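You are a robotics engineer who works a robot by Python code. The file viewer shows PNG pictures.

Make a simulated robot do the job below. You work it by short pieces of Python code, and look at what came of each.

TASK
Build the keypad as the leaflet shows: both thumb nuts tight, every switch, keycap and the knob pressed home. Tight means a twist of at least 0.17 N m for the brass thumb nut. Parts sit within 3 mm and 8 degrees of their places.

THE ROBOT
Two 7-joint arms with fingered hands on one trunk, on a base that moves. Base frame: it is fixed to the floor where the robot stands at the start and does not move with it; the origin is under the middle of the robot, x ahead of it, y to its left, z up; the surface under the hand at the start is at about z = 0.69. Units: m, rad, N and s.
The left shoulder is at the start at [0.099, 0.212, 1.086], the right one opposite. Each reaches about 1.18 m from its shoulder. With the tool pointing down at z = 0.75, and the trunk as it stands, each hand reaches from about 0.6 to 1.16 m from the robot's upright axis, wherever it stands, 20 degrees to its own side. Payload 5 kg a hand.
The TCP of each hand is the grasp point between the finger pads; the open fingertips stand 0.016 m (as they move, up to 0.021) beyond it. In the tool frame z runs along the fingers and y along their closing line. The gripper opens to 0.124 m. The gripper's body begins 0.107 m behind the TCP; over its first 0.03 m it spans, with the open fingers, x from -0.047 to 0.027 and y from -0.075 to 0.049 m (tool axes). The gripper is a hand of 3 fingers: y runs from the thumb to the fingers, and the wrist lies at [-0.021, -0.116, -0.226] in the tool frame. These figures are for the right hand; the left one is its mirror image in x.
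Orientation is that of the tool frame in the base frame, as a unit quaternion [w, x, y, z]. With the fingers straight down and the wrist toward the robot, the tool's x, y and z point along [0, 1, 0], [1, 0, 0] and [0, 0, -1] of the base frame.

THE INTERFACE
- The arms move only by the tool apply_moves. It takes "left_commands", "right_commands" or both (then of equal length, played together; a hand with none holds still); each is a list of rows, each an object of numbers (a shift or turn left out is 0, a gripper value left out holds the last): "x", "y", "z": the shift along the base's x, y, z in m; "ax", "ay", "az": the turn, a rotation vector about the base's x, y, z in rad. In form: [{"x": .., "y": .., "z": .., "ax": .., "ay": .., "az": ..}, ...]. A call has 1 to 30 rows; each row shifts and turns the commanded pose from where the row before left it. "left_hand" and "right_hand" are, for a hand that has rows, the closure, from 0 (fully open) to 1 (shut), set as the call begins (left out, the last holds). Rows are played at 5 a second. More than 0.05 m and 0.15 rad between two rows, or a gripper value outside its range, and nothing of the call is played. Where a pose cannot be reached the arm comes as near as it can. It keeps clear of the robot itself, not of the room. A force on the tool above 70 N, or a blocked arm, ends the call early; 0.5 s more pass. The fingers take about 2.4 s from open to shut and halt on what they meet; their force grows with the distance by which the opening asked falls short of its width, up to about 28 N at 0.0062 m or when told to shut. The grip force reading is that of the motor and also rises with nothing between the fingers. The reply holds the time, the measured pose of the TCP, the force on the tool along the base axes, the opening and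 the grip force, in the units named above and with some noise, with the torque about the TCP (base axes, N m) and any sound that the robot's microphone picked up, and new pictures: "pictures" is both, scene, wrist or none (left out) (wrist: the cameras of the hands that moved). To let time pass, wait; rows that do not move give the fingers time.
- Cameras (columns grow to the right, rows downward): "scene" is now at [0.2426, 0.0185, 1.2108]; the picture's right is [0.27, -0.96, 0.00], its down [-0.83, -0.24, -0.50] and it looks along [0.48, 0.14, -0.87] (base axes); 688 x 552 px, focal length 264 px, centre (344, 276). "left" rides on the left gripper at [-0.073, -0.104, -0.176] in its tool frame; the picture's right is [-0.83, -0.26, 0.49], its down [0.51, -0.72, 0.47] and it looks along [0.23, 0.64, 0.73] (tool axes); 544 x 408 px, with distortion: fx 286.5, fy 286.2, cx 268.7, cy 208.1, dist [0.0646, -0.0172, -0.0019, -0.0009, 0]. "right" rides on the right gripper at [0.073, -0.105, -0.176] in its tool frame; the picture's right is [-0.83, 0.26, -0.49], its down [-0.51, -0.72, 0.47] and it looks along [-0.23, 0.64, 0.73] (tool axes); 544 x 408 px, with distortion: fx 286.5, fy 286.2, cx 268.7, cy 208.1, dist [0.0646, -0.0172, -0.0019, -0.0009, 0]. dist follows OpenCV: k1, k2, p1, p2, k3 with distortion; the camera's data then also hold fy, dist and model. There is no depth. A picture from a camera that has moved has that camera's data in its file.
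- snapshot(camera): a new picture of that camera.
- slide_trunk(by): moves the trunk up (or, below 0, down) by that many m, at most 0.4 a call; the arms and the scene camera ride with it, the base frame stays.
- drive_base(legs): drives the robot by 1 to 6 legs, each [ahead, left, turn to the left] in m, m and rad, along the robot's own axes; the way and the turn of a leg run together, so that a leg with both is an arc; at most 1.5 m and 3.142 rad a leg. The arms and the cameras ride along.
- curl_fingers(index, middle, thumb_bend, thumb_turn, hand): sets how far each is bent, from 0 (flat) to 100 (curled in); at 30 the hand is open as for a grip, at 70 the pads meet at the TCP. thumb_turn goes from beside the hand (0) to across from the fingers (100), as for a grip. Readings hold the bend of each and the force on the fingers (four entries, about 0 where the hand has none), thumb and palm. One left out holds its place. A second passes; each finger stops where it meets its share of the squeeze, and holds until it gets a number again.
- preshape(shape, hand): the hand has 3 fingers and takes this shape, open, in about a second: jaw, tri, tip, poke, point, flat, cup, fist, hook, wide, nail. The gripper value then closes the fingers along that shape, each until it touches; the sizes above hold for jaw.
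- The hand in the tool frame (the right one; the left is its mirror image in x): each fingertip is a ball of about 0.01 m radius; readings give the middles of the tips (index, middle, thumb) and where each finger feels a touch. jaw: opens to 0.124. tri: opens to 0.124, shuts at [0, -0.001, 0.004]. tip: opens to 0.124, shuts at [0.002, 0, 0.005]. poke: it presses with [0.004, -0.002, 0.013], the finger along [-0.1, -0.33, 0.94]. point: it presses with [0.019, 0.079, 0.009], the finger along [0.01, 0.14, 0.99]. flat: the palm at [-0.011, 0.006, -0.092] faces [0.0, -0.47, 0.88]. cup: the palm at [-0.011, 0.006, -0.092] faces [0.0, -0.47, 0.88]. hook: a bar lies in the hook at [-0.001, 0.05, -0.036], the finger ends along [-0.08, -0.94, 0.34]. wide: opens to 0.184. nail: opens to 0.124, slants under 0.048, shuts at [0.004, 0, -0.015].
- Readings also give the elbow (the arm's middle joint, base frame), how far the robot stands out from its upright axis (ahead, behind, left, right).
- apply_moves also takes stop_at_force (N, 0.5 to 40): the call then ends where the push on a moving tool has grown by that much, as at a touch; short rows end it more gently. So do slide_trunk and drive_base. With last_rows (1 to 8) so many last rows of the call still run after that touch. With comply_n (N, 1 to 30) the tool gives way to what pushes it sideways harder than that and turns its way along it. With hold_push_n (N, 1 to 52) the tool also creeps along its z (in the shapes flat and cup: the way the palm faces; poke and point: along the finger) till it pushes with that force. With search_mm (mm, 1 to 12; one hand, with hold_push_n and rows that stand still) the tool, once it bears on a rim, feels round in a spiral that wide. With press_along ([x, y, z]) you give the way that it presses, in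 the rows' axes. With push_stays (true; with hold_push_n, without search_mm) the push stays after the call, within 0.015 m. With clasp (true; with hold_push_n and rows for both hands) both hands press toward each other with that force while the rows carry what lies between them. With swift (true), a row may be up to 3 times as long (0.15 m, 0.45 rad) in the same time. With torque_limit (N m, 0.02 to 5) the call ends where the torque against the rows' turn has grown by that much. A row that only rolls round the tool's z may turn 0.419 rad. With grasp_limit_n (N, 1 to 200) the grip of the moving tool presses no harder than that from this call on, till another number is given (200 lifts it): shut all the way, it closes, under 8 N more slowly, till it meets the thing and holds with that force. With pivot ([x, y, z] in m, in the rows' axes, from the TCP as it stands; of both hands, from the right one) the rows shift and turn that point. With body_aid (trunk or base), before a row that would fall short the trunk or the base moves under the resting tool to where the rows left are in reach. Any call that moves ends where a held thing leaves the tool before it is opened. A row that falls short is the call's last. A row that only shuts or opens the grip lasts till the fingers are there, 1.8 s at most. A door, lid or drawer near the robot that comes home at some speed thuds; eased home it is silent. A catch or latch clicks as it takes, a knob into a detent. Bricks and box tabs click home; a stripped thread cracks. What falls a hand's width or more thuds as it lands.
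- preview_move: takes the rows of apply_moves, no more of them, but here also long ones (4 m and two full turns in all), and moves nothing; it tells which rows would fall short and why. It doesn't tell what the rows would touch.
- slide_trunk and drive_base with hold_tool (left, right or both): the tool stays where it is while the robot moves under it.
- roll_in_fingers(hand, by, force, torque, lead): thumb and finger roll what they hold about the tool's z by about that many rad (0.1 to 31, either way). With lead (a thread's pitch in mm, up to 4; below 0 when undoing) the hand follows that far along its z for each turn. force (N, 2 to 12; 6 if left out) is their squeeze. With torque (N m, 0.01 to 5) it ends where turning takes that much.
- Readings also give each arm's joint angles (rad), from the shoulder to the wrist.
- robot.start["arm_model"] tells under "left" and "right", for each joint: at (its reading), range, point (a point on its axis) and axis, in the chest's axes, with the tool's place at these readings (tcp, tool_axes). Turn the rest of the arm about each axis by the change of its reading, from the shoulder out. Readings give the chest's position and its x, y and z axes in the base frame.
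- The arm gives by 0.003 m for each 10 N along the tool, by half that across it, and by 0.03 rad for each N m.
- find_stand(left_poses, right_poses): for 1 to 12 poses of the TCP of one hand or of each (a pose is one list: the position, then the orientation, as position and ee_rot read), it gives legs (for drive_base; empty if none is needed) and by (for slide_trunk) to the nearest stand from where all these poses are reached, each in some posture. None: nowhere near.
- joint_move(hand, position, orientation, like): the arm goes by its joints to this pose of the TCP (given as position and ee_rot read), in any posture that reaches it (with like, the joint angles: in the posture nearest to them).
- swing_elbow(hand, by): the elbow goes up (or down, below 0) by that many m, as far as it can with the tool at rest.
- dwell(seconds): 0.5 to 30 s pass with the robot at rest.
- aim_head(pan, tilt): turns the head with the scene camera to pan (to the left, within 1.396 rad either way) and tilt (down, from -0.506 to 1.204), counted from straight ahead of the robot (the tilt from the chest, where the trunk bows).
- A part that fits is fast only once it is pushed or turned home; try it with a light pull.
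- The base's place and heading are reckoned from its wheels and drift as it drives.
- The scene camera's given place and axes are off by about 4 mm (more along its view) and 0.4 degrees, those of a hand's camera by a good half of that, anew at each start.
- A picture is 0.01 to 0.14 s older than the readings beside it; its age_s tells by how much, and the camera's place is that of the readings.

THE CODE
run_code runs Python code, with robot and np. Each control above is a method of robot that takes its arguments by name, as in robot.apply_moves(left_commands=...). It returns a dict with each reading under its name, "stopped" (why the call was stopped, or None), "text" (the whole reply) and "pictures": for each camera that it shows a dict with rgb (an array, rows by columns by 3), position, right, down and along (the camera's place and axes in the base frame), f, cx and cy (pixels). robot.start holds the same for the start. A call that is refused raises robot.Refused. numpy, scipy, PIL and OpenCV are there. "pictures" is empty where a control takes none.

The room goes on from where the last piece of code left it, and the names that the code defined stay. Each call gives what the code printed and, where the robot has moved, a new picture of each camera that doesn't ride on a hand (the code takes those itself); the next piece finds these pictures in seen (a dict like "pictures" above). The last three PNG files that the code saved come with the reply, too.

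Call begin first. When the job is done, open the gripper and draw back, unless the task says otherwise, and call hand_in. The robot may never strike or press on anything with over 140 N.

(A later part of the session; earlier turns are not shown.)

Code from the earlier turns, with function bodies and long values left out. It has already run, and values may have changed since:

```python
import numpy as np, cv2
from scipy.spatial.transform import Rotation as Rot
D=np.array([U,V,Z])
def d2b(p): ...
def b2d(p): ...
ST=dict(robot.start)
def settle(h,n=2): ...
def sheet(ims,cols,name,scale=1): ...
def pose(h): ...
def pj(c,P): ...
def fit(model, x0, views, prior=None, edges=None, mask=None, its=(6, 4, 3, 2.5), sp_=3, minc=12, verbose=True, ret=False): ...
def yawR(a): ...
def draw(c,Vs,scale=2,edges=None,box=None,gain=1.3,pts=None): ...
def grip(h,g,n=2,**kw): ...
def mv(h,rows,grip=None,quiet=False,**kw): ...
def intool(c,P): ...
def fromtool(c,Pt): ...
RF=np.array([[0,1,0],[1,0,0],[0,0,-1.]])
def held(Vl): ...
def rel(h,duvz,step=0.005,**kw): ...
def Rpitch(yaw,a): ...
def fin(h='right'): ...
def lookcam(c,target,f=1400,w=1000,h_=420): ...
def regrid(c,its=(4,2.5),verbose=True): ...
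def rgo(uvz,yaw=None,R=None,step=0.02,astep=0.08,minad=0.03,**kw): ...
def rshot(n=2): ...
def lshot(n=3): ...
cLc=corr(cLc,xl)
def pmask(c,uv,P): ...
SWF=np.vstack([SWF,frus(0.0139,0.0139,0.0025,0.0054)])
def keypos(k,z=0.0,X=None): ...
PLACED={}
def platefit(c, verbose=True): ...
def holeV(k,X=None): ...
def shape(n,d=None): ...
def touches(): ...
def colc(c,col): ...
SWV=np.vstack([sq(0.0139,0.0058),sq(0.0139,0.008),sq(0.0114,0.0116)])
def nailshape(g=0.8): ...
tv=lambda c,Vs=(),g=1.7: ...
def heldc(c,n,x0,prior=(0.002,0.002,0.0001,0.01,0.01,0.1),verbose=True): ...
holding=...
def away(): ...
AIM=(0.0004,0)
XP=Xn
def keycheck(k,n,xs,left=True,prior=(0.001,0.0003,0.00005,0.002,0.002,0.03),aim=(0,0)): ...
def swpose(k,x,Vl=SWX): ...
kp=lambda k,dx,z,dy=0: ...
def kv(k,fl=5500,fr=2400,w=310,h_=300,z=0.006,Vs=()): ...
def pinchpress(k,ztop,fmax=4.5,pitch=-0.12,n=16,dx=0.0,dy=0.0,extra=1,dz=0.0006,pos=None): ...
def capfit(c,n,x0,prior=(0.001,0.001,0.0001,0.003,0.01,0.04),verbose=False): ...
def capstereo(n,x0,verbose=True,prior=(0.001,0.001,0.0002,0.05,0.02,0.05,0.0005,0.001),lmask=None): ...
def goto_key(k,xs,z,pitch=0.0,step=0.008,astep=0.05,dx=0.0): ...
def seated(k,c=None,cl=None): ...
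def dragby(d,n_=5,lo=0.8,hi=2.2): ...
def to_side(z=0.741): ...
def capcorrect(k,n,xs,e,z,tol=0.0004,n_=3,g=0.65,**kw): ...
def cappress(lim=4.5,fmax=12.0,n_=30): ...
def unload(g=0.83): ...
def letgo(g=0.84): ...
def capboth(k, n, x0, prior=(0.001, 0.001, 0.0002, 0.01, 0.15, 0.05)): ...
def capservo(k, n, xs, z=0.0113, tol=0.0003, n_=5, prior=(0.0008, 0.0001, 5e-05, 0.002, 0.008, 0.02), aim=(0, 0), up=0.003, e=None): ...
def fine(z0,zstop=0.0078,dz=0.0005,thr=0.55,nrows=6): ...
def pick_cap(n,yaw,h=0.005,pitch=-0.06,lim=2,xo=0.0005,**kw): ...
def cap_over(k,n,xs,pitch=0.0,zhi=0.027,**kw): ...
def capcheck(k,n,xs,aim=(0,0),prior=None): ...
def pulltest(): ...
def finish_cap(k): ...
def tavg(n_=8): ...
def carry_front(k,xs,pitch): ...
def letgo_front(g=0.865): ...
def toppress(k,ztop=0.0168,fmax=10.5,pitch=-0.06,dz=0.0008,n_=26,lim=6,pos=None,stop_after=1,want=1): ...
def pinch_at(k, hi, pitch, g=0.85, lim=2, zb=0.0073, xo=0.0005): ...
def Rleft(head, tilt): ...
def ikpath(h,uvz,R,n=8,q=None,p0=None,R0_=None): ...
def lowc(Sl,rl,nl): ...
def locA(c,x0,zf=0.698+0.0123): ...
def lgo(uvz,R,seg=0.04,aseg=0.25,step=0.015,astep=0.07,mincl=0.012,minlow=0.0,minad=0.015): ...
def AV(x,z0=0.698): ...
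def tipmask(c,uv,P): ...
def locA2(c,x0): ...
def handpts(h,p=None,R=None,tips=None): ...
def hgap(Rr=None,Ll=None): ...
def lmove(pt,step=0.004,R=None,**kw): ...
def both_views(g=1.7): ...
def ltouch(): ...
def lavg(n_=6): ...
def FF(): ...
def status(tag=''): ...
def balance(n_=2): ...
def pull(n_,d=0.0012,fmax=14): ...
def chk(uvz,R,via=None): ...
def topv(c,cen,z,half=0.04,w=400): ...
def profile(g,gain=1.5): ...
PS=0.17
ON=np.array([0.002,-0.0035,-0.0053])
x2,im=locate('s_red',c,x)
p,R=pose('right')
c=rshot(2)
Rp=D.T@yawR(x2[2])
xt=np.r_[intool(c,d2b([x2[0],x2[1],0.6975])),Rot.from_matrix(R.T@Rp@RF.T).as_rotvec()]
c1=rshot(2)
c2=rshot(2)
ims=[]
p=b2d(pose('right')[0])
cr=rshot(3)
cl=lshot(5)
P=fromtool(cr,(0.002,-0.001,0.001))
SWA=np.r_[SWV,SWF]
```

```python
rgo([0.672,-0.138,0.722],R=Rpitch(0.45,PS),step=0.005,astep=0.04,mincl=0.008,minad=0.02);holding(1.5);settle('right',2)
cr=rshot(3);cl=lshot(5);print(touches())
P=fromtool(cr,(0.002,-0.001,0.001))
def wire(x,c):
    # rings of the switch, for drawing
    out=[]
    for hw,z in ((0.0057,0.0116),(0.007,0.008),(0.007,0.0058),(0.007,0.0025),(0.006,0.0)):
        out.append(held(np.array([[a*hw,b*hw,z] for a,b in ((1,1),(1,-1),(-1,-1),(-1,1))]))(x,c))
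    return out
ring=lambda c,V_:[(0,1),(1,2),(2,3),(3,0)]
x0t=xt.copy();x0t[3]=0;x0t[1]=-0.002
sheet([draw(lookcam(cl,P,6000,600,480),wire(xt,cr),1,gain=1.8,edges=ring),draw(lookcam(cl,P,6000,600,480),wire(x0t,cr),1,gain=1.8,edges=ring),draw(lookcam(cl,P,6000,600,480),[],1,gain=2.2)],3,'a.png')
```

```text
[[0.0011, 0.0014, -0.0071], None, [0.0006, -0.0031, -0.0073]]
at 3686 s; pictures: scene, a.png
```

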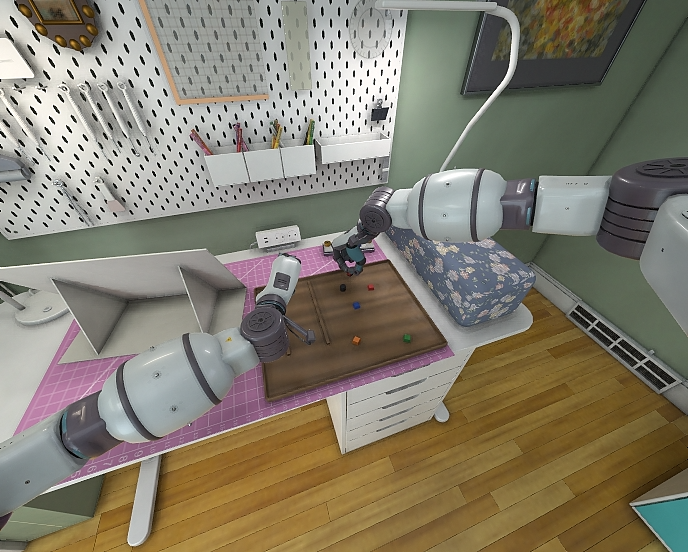

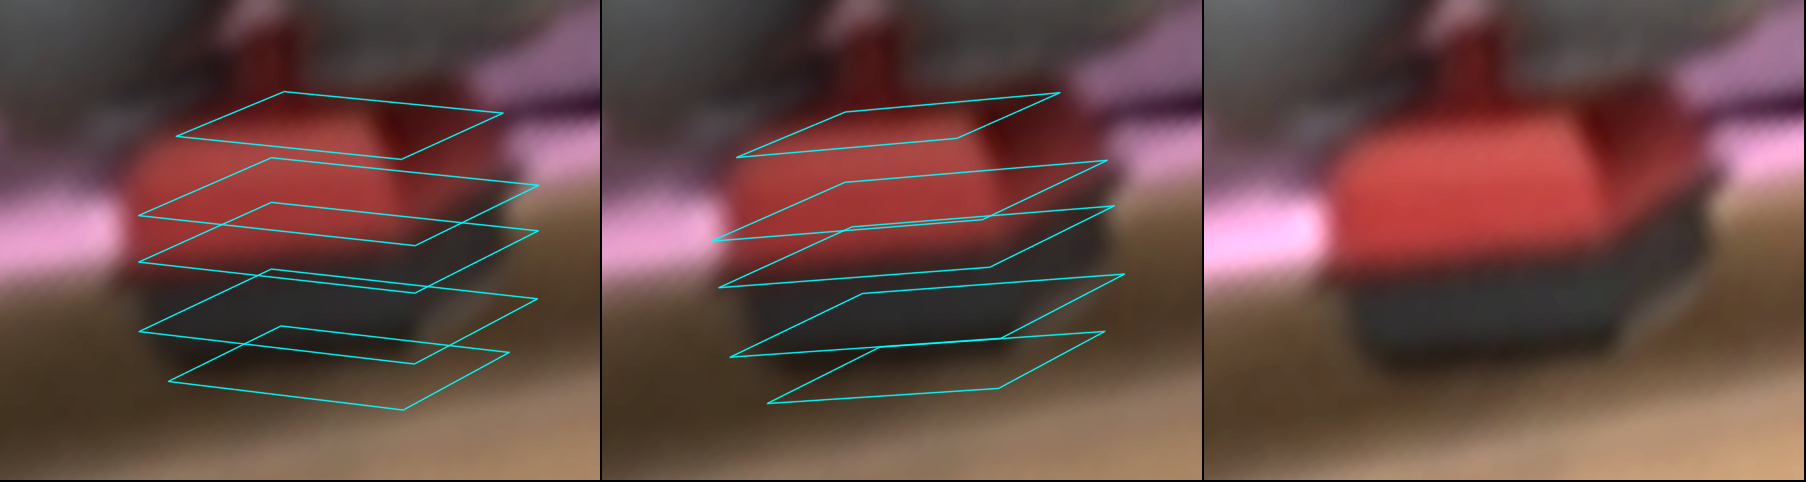

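```python
m=lambda x,c:held(SWV)(x[:6],cr)+(x[6]*cl['right']+x[7]*cl['down'] if c['hand']=='left' else 0)
x0=np.array([0.002,-0.0033,0.0061,0.03,0,-0.07,-0.001,0.0])
xf=fit(m,x0,[colc(cr,'red'),colc(cl,'red')],prior=[0.001,0.001,0.0002,0.03,0.03,0.08,0.002,0.001],mask=lambda c,uv,P:pmask(c,uv,P) if c['hand']=='right' else ((P-cr['tool'][0])@cr['tool'][1][:,2]>-0.003),its=(2.5,2,1.5),sp_=1.0,minc=12)
print((xf*1000).round(1))
off=xf[6]*cl['right']+xf[7]*cl['down']
sheet([draw(lookcam(cl,P,6000,600,480),[w+off for w in wire(xf[:6],cr)],1,gain=1.8,edges=ring),draw(lookcam(cr,P,3600,480,480),wire(xf[:6],cr)[:3],1,gain=2.2,edges=ring),draw(lookcam(cr,P,3600,480,480),[],1,gain=2.6)],3,'a.png')
```

```text
fit n 35 med|e| 0.04 inl 1.00 [ 0.0022 -0.0034  0.0061  0.016  -0.0384 -0.0917 -0.001   0.0009]
[  2.2  -3.4   6.1  16.  -38.4 -91.7  -1.    0.9]
at 3686 s; pictures: a.png
```

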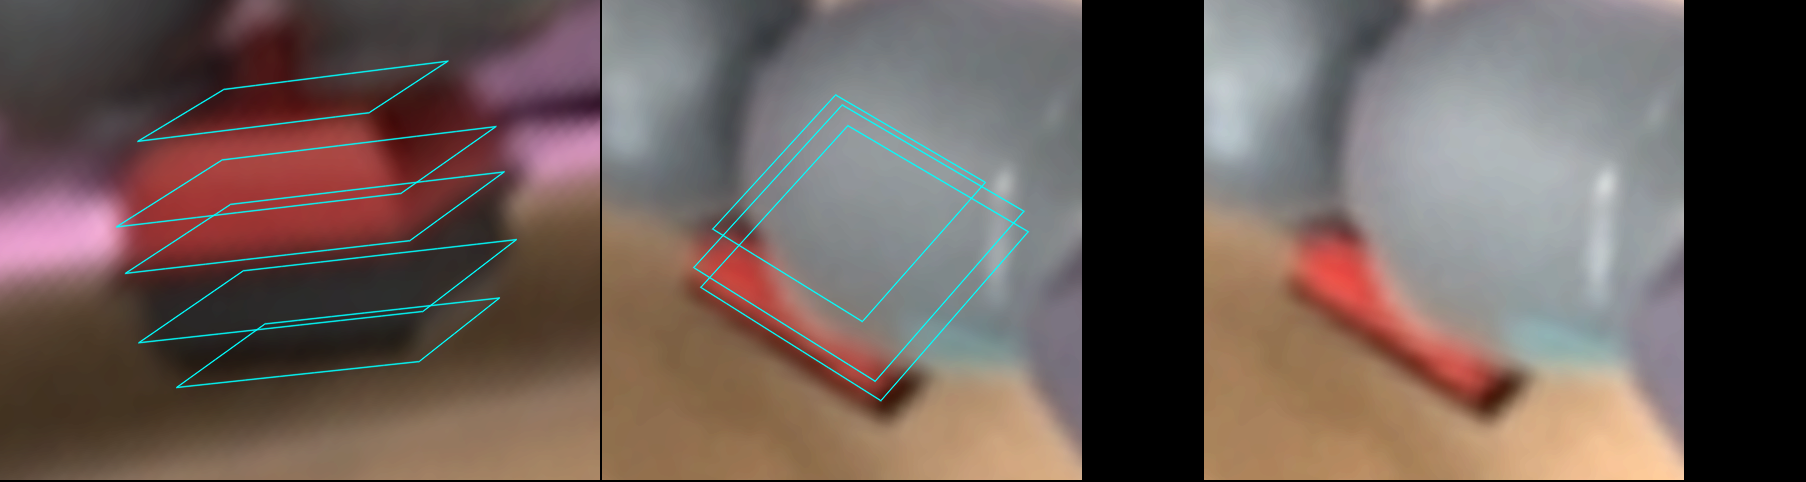

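```python
xs=xf[:6].copy();xs[4]=-0.02
rgo([0.69,-0.14,0.735],R=Rpitch(0.25,0.15),step=0.006,astep=0.04,mincl=0.008,minad=0.02);holding(1.5)
rgo([0.77,-0.145,0.748],R=Rpitch(-0.2,0.15),step=0.008,astep=0.04,mincl=0.008,minad=0.02);holding(1.5)
goto_key('red',xs,0.0215,pitch=0.17,step=0.008,astep=0.04)
goto_key('red',xs,0.006,pitch=0.17,step=0.003,astep=0.04);settle('right',2)
PR=(0.0006,0.0004,0.00005,0.002,0.002,0.04)
x,cg,X2,e,ims=keycheck('red','s_red',xs,prior=PR,aim=AIM);print((X2-XP)*1000,ST['right_mean force'])
sheet(ims,2,'a.png')
```

```text
foot-aim [-0.23 -0.42  6.18] in hand [  2.5  -3.6   6.1  15.9 -20.  -90.1] [[0.0024, 0.0009, -0.0071], None, [0.001, -0.0035, -0.0069]]
[ 0.2367  0.3152 -0.0047 -0.1356] [-0.31, -0.24, -0.13]
at 3695 s; pictures: scene, a.png
```

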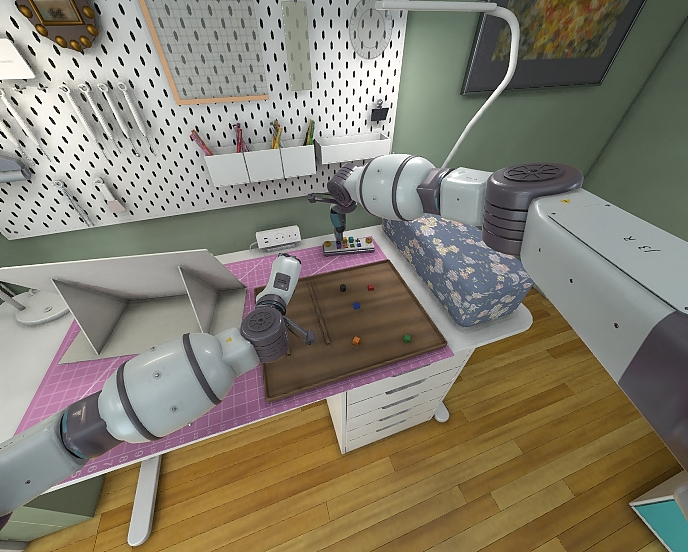

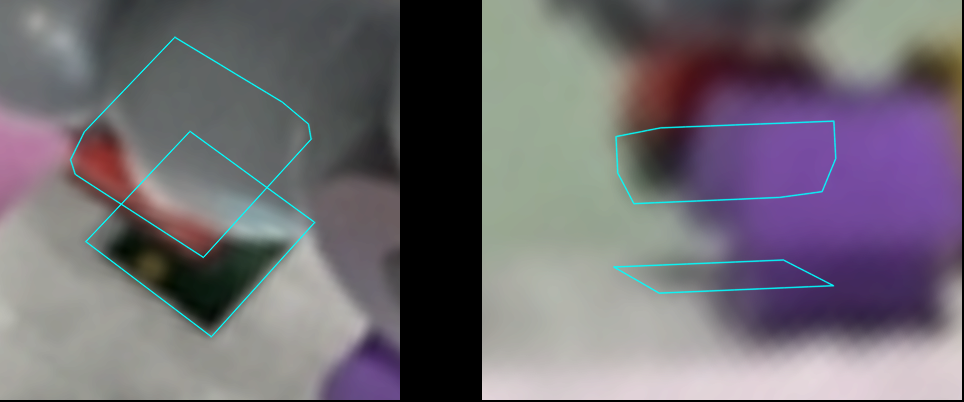

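```python
xs2=xs.copy();xs2[:2]=x[:2]
rel('right',[-e[0],-e[1],0.0035-e[2]],0.0015);mv('right',[dict(z=-0.0005)]*3+[dict(z=0)]*3)
x,cg,X2,e,ims=keycheck('red','s_red',xs2,prior=PR,aim=AIM);print(b2d(np.array(ST['right_mean force'])),ST['right_finger forces'])
sheet(ims,2,'a.png')
```

```text
foot-aim [0.03 0.46 1.86] in hand [  2.8  -3.7   6.1  15.9 -20.  -45.7] [[0.0019, 0.0014, -0.0072], None, [0.0025, -0.0029, -0.0072]]
[ 0.1509 -0.462   0.    ] [3.5, 0.1, 0.1, 0.0, 3.6, 0.1]
at 3697 s; pictures: scene, a.png
```

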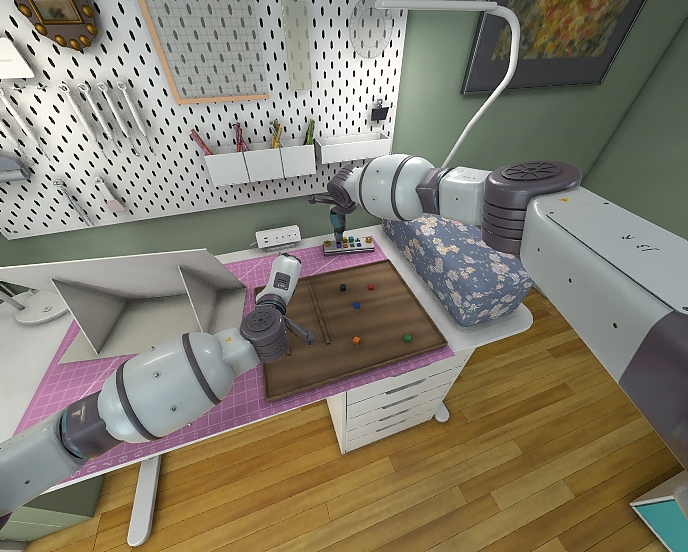

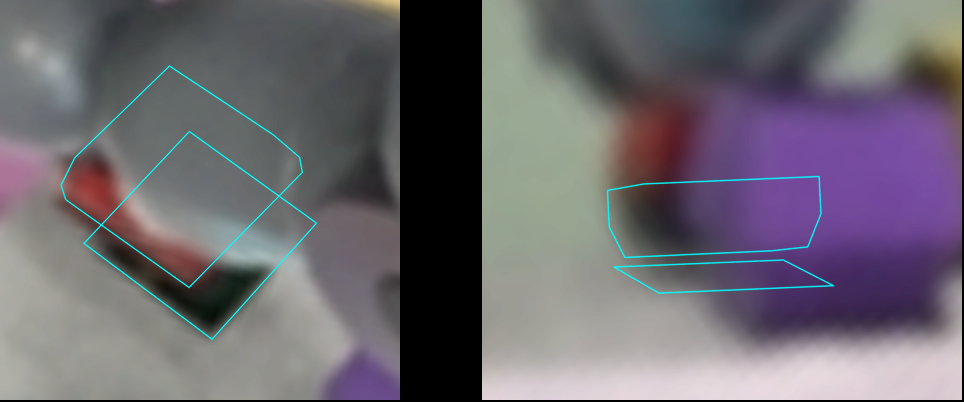

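```python
rel('right',[0,-0.0002,0]);zf=e[2];zz0=pose('right')[0][2]
for i in range(9):
    r=mv('right',[dict(z=-0.0005)]+[dict(z=0)]*4);F=b2d(np.array(ST['right_mean force']));ff=np.array(ST['right_finger forces']);zf=e[2]+pose('right')[0][2]-zz0
    print('foot %.1f'%(zf*1000),F.round(1),ff[[0,4]],touches())
    if F[2]>0.7 or np.linalg.norm(F[:2])>1.0 or zf<-0.0017: break
x,cg,X2,e2,ims=keycheck('red','s_red',xs2,prior=PR,aim=AIM)
sheet(ims,2,'a.png')
```

```text
foot 1.4 [0.1 0.2 0.1] [3.5 3.5] [[0.0025, 0.0008, -0.0078], None, [0.002, -0.0024, -0.0069]]
foot 0.9 [ 0.5  0.2 -0.3] [4.2 4.2] [[0.0017, 0.001, -0.0068], None, [0.0009, -0.0026, -0.0071]]
foot 0.4 [-0.8 -0.2  1. ] [2.9 3.7] [[0.0059, 0.0001, -0.0103], None, [0.0069, -0.0023, -0.0091]]
Traceback (most recent call last):
  File "code251", line 4, in keycheck
    c=rshot(3);cg=regrid(c,verbose=False);X2=platefit(cg,False);x=heldc(cg,n,xs,prior=prior,verbose=False)
                                                                  ~~~~~^^^^^^^^^^^^^^^^^^^^^^^^^^^^^^^^^^^
  File "code196", line 3, in heldc
    return fit(held(shape(n)),x0,[colc(c,n[2:])],prior=list(prior),mask=pmask,its=(3,2,2),sp_=1.0,minc=14,verbose=verbose)
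  File "code42", line 49, in fit
    o=least_squares(f,x,loss='cauchy',f_scale=max(0.4,rg/5),x_scale=np.minimum(prior,0.01));x=o.x
  File "code42", line 48, in f
    return np.r_[np.concatenate(e),(x-x00)/prior*0.5]
                 ~~~~~~~~~~~~~~^^^
ValueError: need at least one array to concatenate
at 3701 s; pictures: scene
```

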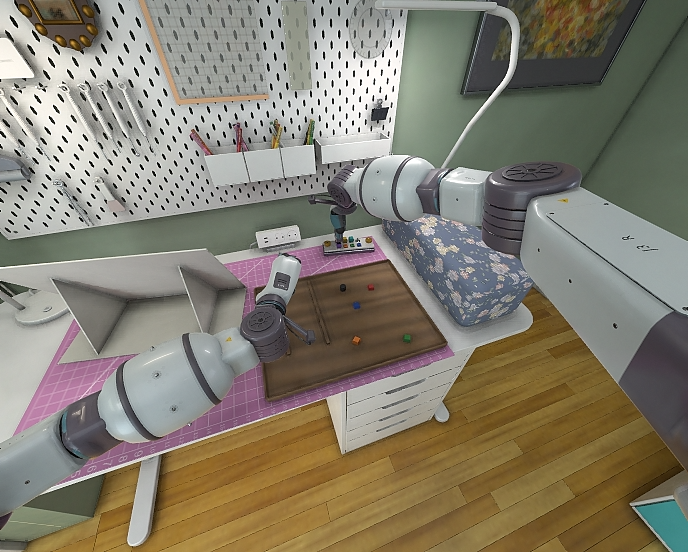

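```python
fin();print(touches(),b2d(np.array(ST['right_mean force'])))
c=rshot(4);cg=regrid(c,verbose=False);P=d2b(keypos('red',0.006));cl=lshot(5)
sheet([draw(lookcam(cg,P,2400,560,560),[holeV('red')],1,gain=2.0),draw(lookcam(cl,P,5500,700,560),[holeV('red')],1,gain=2.0)],2,'a.png')
```

```text
gap 0.0 ff [2.9, 0.0, 0.1, 0.1, 3.7, 0.0] tips [[5.6, 6.6, -14.6], [3.1, -10.2, -16.9]] z 0.7256 F [0.0, -1.2, 2.8] grip 4.5 t 3700.9
[[0.0059, 0.0001, -0.0103], None, [0.0069, -0.0023, -0.0091]] [-0.8448 -0.2229  1.02  ]
at 3701 s; pictures: a.png
```

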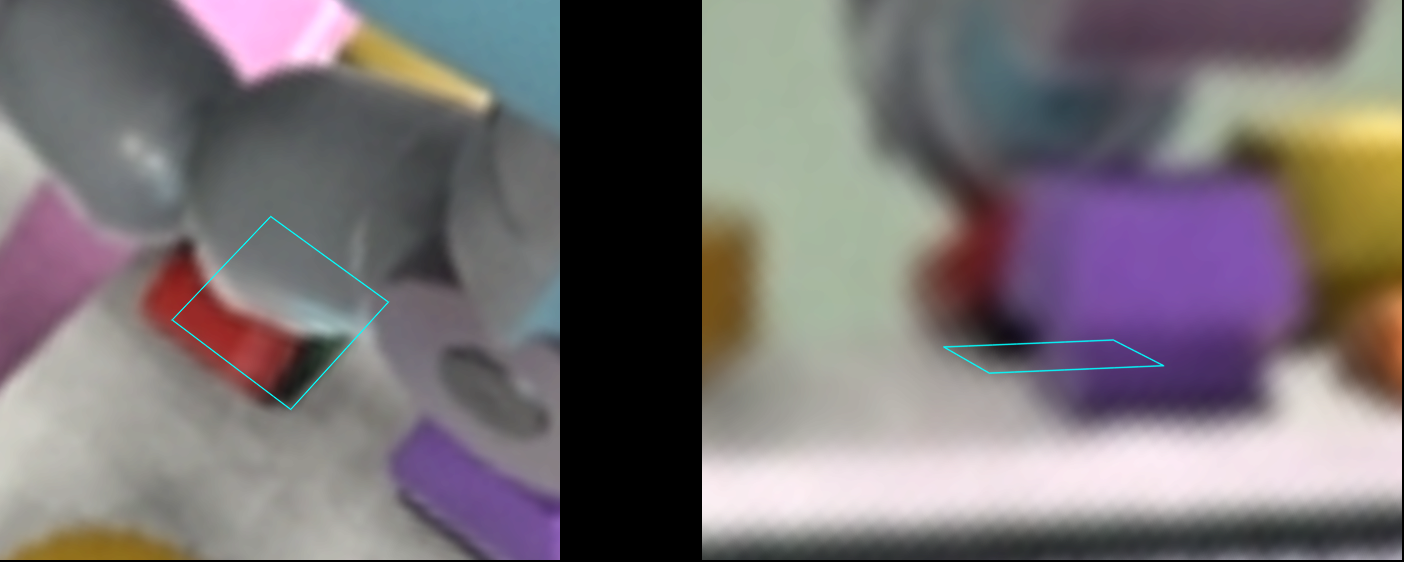

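```python
def rings(k,x): return [swpose(k,x,np.array([[a*hw,b*hw,z] for a,b in ((1,1),(1,-1),(-1,-1),(-1,1))])) for hw,z in ((0.0057,0.0112),(0.007,0.008),(0.0075,0.0054),(0.0061,0.0))]+[swpose(k,x,np.array([[a*0.002,b*0.002,0.0152] for a,b in ((1,1),(1,-1),(-1,-1),(-1,1))]))]
p,R=cg['tool']
for t in ([0.0059,0.0001-0.0019,-0.0103],[0.0069,-0.0023-0.0019,-0.0091],[0.002,-0.003,-0.006]): print(((b2d(p+R@np.array(t))-keypos('red'))@yawR(XP[3])*1000).round(1))
def showsw(xx,cg,cl,k='red'):
    P=d2b(keypos(k,0.006));return [draw(lookcam(cg,P,3000,480,480),rings(k,xx)[:3],1,gain=2.0,edges=ring),draw(lookcam(cl,P,6500,480,480),rings(k,xx),1,gain=2.0,edges=ring)]
sheet(showsw(np.array([0.001,-0.0005,0.0005,-0.35,0.15,0]),cg,cl)+showsw(np.array([0.001,0.0005,-0.0005,-0.3,0.1,0]),cg,cl),4,'a.png')
```

```text
[ 4.9  2.5 16.5]
[ 2.5  3.7 15.7]
[ 2.7 -1.2 12.4]
at 3701 s; pictures: a.png
```

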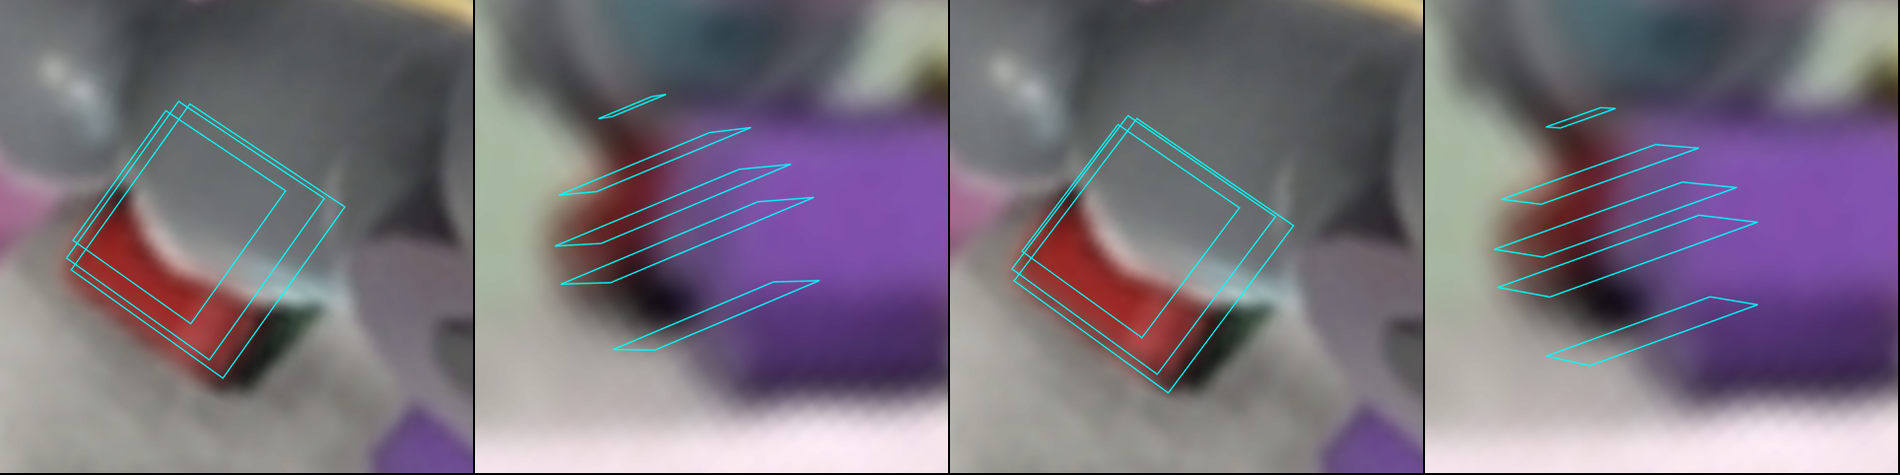

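```python
def lmask_p(P):
    # not behind the purple cap
    q=(b2d(P)-keypos('red'))@yawR(XP[3]);return q[:,1]+0.28*q[:,0]>0.0045
ims=[]
for x0 in ([0.001,-0.0005,0.0005,-0.25,0.15,0],[0.001,0.004,0.001,0.3,0.1,0]):
    mm=lambda x,c:swpose('red',x,SWV)+(-0.0004*c['down'] if c['hand']=='left' else 0)
    try:
        xx=fit(mm,np.array(x0),[colc(cg,'red'),colc(cl,'red')],prior=[0.002,0.002,0.001,0.15,0.1,0.15],mask=lambda c,uv,P:pmask(c,uv,P) if c['hand']=='right' else lmask_p(P),its=(2.5,2,1.5),sp_=0.7,minc=10)
        print((xx*1000).round(1),'stem top',((b2d(swpose('red',xx,np.array([[0,0,0.015]])))[0]-keypos('red'))@yawR(XP[3])*1000).round(1));ims+=showsw(xx,cg,cl)
    except Exception as ex: print(ex)
P=d2b(keypos('red',0.007));c8=rshot(8);c8=regrid(c8,verbose=False);cl8=lshot(10)
sheet(ims+[draw(lookcam(c8,P,3000,480,480),[],1,gain=2.4),draw(lookcam(cl8,P,6500,480,480),[],1,gain=2.4)],4,'a.png')
```

```text
fit n 42 med|e| 0.07 inl 0.95 [-0.0009  0.0007  0.0008 -0.3748  0.2781 -0.0397]
[  -0.9    0.7    0.8 -374.8  278.1  -39.7] stem top [ 3.3  6.1 14.2]
fit n 40 med|e| 0.06 inl 1.00 [-0.0001  0.0027 -0.0018  0.0241  0.178  -0.0587]
[ -0.1   2.7  -1.8  24.1 178.  -58.7] stem top [ 2.5  2.3 12.9]
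at 3701 s; pictures: a.png
```

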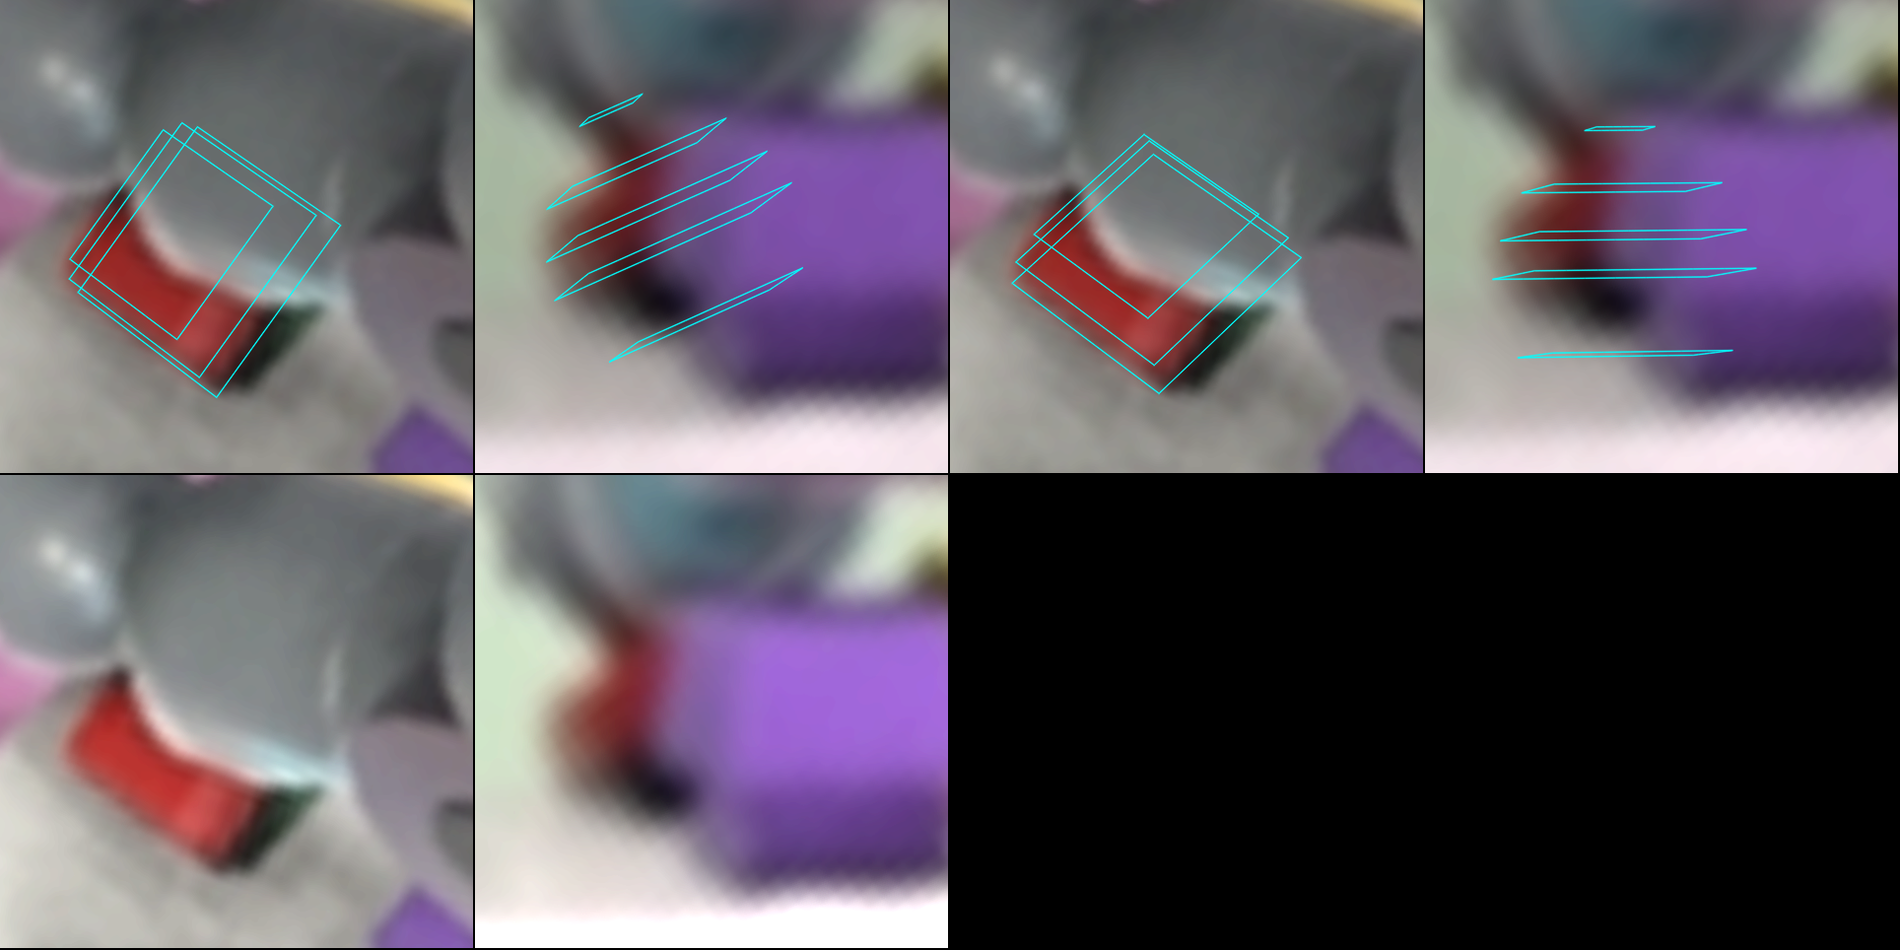

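```python
r=mv('right',[dict(z=0.0003)]+[dict(z=0)]*4,grip=0.962);print([l for l in r['text'].split('\n') if 'heard' in l]);fin();print(touches(),b2d(np.array(ST['right_mean force'])))
ims=kv('red',5500,2600,460,420,Vs=[holeV('red')])
sheet(ims,2,'a.png')
```

```text
[]
  gap 0.0046 ff [0.0, 0.0, 0.0, 0.1, 0.0, 0.0] tips [[6.2, 12.3, -14.7], [2.9, -12.7, -16.9]] z 0.7258 F [-0.2, 0.4, 0.5] grip 0.1 t 3702.7
[None, None, None] [ 0.2091  0.183  -0.31  ]
at 3703 s; pictures: scene, a.png
```

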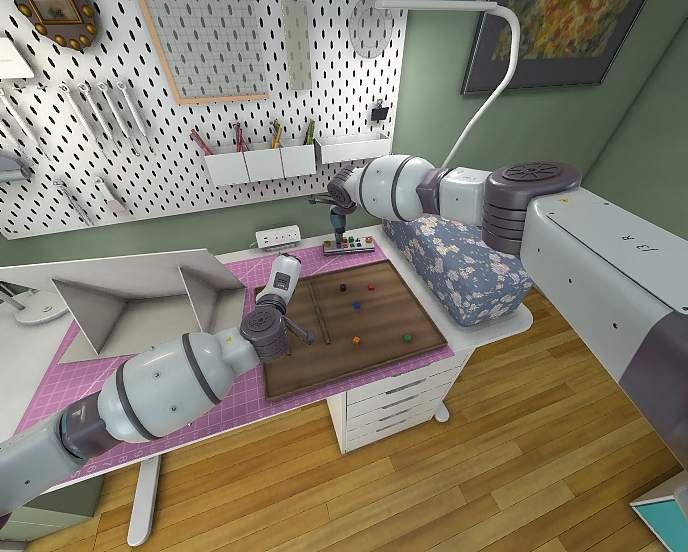

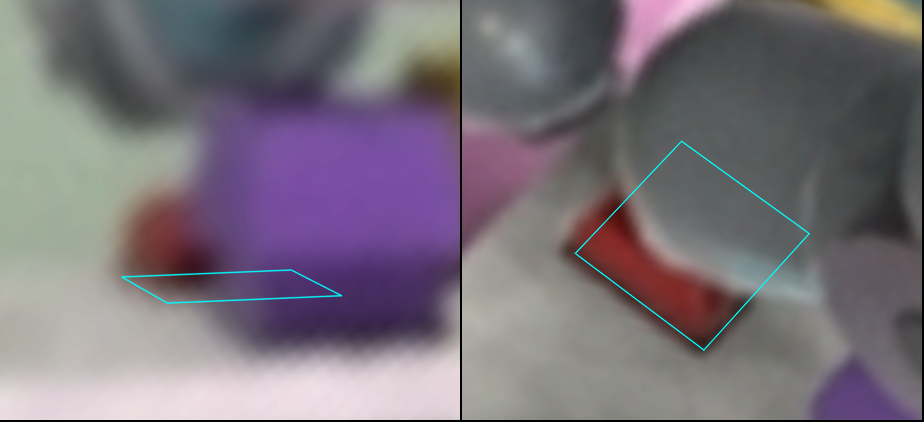

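```python
rel('right',[0,0,0.005],0.001);rel('right',[0,0,0.012],0.004)
rgo(kp('red',0.002,0.028,-0.022),R=Rpitch(XP[3],0.0),step=0.005,astep=0.04,mincl=0.008);settle('right',3)
cg=regrid(rshot(5),verbose=False);cl=lshot(6);print(platefit(cg),XP)
mm=lambda x,c:swpose('red',x,SWV)+(-0.0004*c['down'] if c['hand']=='left' else 0)
xx=fit(mm,np.array([0,0,-0.0045,0,0,0.]),[colc(cg,'red'),colc(cl,'red')],prior=[0.002,0.002,0.002,0.15,0.15,0.15],mask=lambda c,uv,P:pmask(c,uv,P) if c['hand']=='right' else lmask_p(P),its=(2.5,2,1.5),sp_=0.7,minc=10);print((xx*1000).round(1))
P=d2b(keypos('red',0.005))
sheet(showsw(xx,cg,cl)+[draw(lookcam(cg,d2b(kp('red',-0.012,0.005,-0.01)),1700,480,480),[],1,gain=1.8)],3,'a.png')
```

```text
fit n 74 med|e| 0.09 inl 0.84 [ 0.8204 -0.1838  0.719  -0.1812]
[ 0.8204 -0.1838  0.719  -0.1812] [ 0.8203 -0.1839  0.719  -0.1825]
fit n 82 med|e| 0.08 inl 1.00 [-0.0018 -0.0001 -0.0044 -0.0307  0.2003 -0.0405]
[ -1.8  -0.1  -4.4 -30.7 200.3 -40.5]
at 3707 s; pictures: scene, a.png
```

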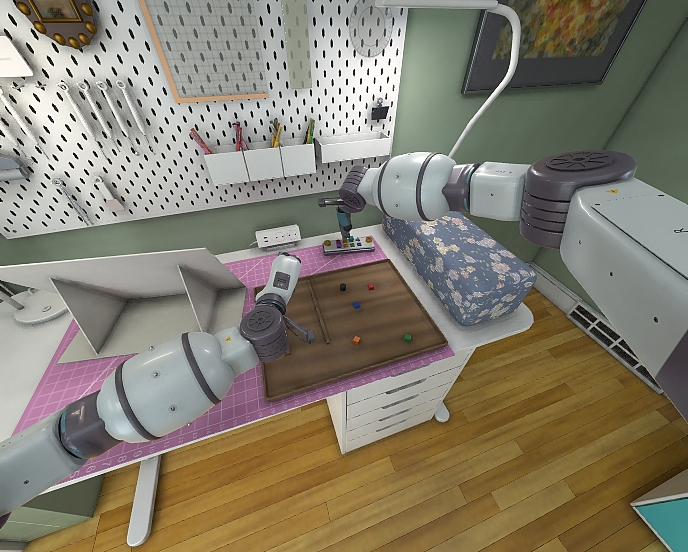

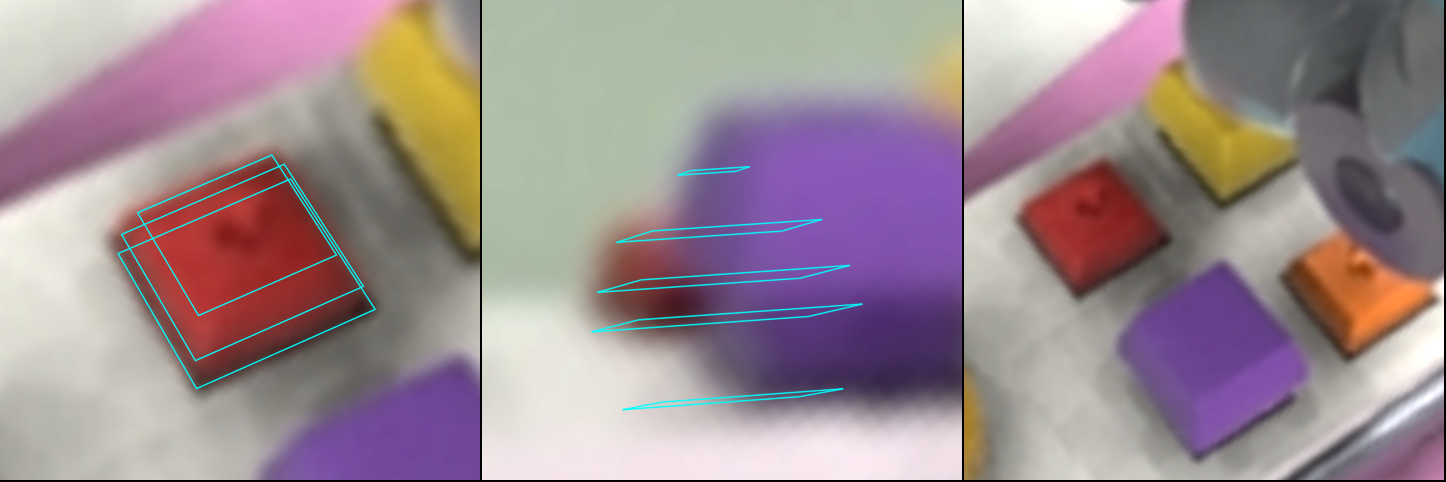

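```python
sn=pinchpress('red',0.0106,fmax=5.0,pitch=0.21,n=18,dx=-0.0005)
ims=kv('red',5500,2600,460,420)
sheet(ims,2,'a.png')
```

```text
z 0.7260 [-0.1 -0.3  0.1] [0.1 0.  0. ] [[7.7, 7.5, -13.7], [3.0, -9.3, -17.6]]
  z 0.7253 [-0.3 -0.2  0.1] [0.1 0.1 0. ] [[7.7, 7.5, -13.7], [3.0, -9.3, -17.6]]
  z 0.7247 [0.2 0.1 0.4] [0.1 0.  0. ] [[7.7, 7.5, -13.7], [3.0, -9.3, -17.6]]
  z 0.7240 [ 0.1 -0.1  0.2] [0.1 0.  0.1] [[7.7, 7.5, -13.7], [3.0, -9.3, -17.6]]
  z 0.7234 [-0.   0.   0.3] [0. 0. 0.] [[7.7, 7.5, -13.7], [3.0, -9.3, -17.6]]
  SOUND ['heard: snap']
  z 0.7228 [ 0.8 -0.1  1.4] [0. 0. 0.] [[7.7, 7.5, -13.7], [3.0, -9.3, -17.6]]
  z 0.7222 [ 0.6 -0.5  2. ] [0.  0.1 0. ] [[7.7, 7.5, -13.7], [3.0, -9.3, -17.6]]
[None, None, None]
snap True
at 3719 s; pictures: scene, a.png
```

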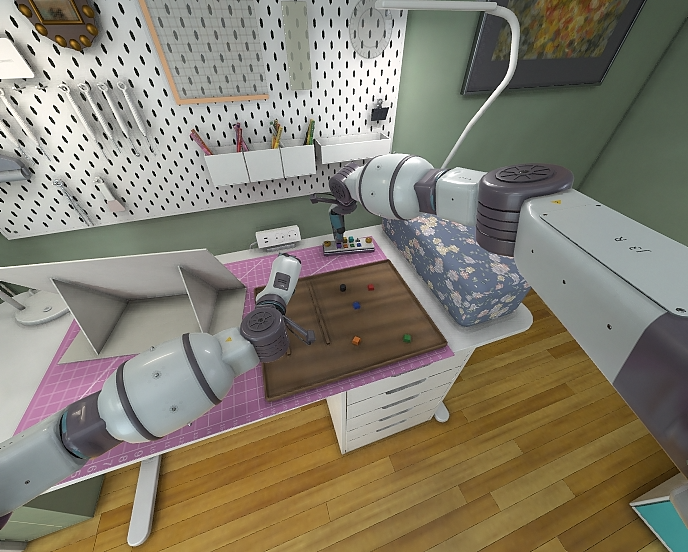

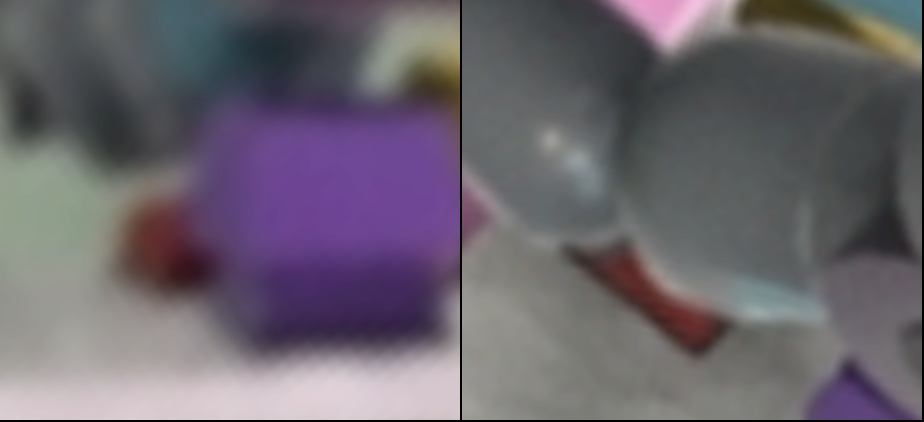

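```python
unload();rel('right',[0,0,0.005],0.001);rel('right',[0,0,0.012],0.004);PLACED['red']=0.010
away();nailshape(0.82)
xs,ims=pick_cap('k_red',-0.17,h=0.005,pitch=0.08,lim=2,xo=0.0005)
sheet(ims,4,'a.png')
```

```text
unloaded [0.2 0.  0.7]
[([0.1, 0.0, 0.0], -1.4), ([0.0, 0.0, 0.0], -0.1), ([0.0, 0.1, 0.1], 0.5), ([0.0, 0.1, 0.1], 0.4), ([0.1, 0.1, 0.0], -0.1), ([0.1, 0.1, 0.1], 1.3)]
fit n 27 med|e| 0.04 inl 1.00 [ 0.6101 -0.1853 -0.1746]
foot in tool [  0.28  -0.7    0.49 -79.81   0.13   7.21] ff [0.1, 0.1, 0.0, 0.1, 0.1, 0.0] F [-0.07, 0.07, -0.23]
  gap 0.0093 ff [2.0, 0.1, 0.0, 0.1, 2.6, 0.1] tips [[6.7, 13.7, -14.4], [1.8, -16.1, -15.7]] z 0.699 F [-0.2, 0.5, 1.4] grip 2.4 t 3745.5
[[-0.001, 0.0073, -0.0059], None, [-0.003, -0.0094, -0.0053]]
[[-0.0009, 0.0063, -0.006], None, [-0.0037, -0.0091, -0.0051]]
  gap 0.0089 ff [1.7, 0.1, 0.0, 0.0, 2.0, 0.0] tips [[6.7, 13.7, -14.4], [1.8, -16.1, -15.7]] z 0.7013 F [0.0, 0.6, -0.5] grip 1.1 t 3747.2
in hand [  0.3  -2.2   0.5 -79.8   0.7   8.1] [  0.4  -2.5   0.5 -79.8   1.3  10.6]
at 3747 s; pictures: scene, a.png
```

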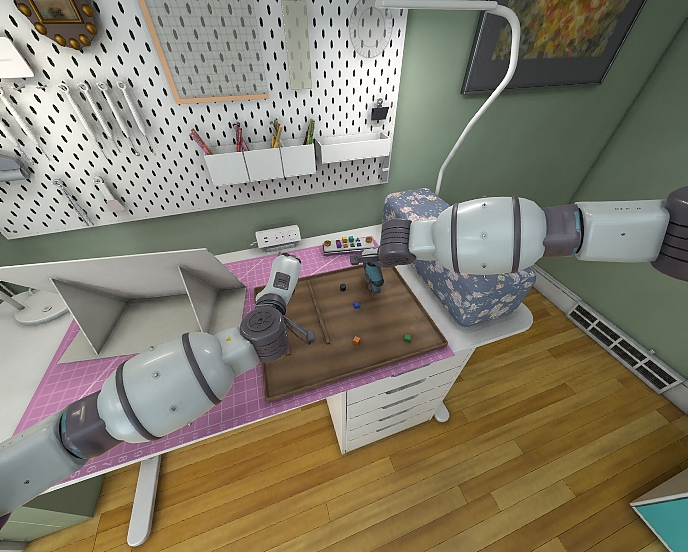

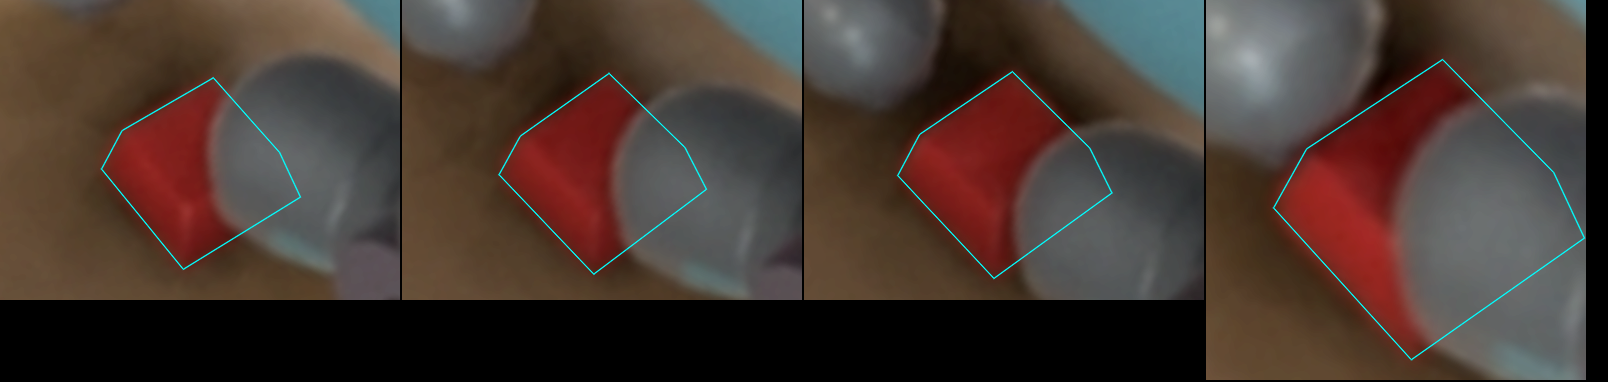

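```python
def sideview(n,xs,pitch,via=None):
    p=b2d(pose('right')[0]);rel('right',[0,0,0.708-p[2]],0.002);holding(0.7)
    if via is not None:
        for q,yaw in via: rgo(q,R=Rpitch(yaw,pitch),step=0.006,astep=0.035,mincl=0.008,minad=0.015);holding(0.7)
    rgo([0.672,-0.138,0.720],R=Rpitch(0.45,pitch),step=0.005,astep=0.03,mincl=0.008,minad=0.015);holding(0.7);settle('right',3)
    tavg(4)
    x2,ims=capstereo(n,xs,prior=(0.001,0.001,0.0003,0.06,0.03,0.05,0.002,0.001));return x2,ims
xs_pick=xs.copy()
x2,ims=sideview('k_red',xs,0.08,via=[([0.64,-0.16,0.712],0.1)])
sheet(ims,2,'a.png')
```

```text
touch [[-0.6, 5.9, -6.4], [-3.0, -8.8, -5.1]] width 14.7 mid -1.49 gap 0.0089 t 3755.0
stereo [   0.23   -2.55    0.48 -108.37  -61.9    26.28   -0.88   -0.03]
at 3755 s; pictures: scene, a.png
```

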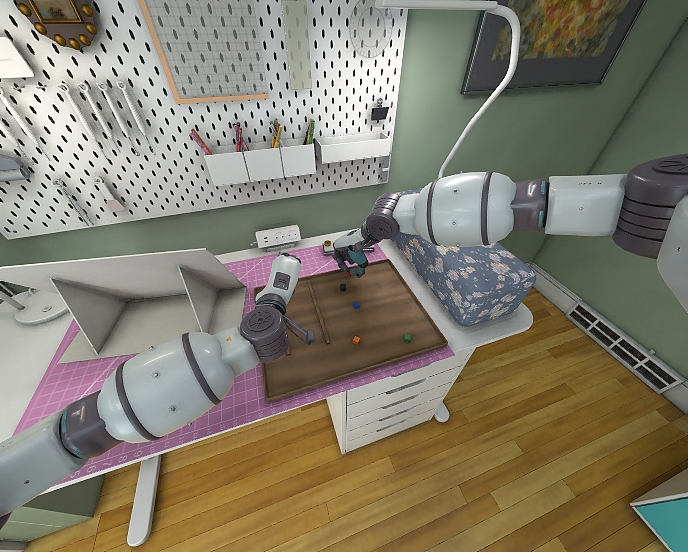

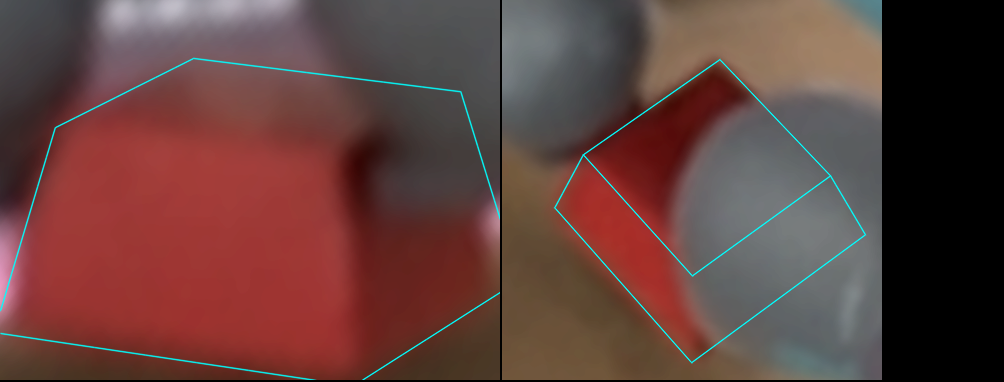

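```python
xs=np.array([0.00035,-0.0026,0.0005,-0.085,-0.01,0.015])
rgo([0.69,-0.14,0.732],R=Rpitch(0.25,0.08),step=0.005,astep=0.03,mincl=0.008,minad=0.015);holding(0.7)
rgo([0.77,-0.145,0.743],R=Rpitch(-0.17,0.08),step=0.007,astep=0.035,mincl=0.008,minad=0.015);holding(0.7)
goto_key('red',xs,0.022,pitch=0.0,step=0.006,astep=0.03);goto_key('red',xs,0.0150,pitch=0.0,step=0.003);settle('right',2)
tavg(4);c=rshot(3);xq=capfit(c,'k_red',xs,prior=(0.001,0.001,0.0001,0.003,0.01,0.04));print('in hand',(xq*1000).round(1))
x,cg,X2,e,ims=capservo('red','k_red',xq,z=0.0118,tol=0.00035)
sheet(ims,2,'a.png')
```

```text
touch [[-1.0, 6.1, -5.7], [-3.1, -9.2, -4.9]] width 15.4 mid -1.55 gap 0.0089 t 3765.4
in hand [  0.8  -3.2   0.5 -85.   51.9  25.6]
  cap-aim [-0.3   0.22 12.54] rot [ 61.   3. -13.] plate [ 0.1 -0.   0.   0. ] [[-0.0011, 0.0054, -0.0057], None, [-0.0037, -0.009, -0.0047]]
at 3767 s; pictures: scene, a.png
```

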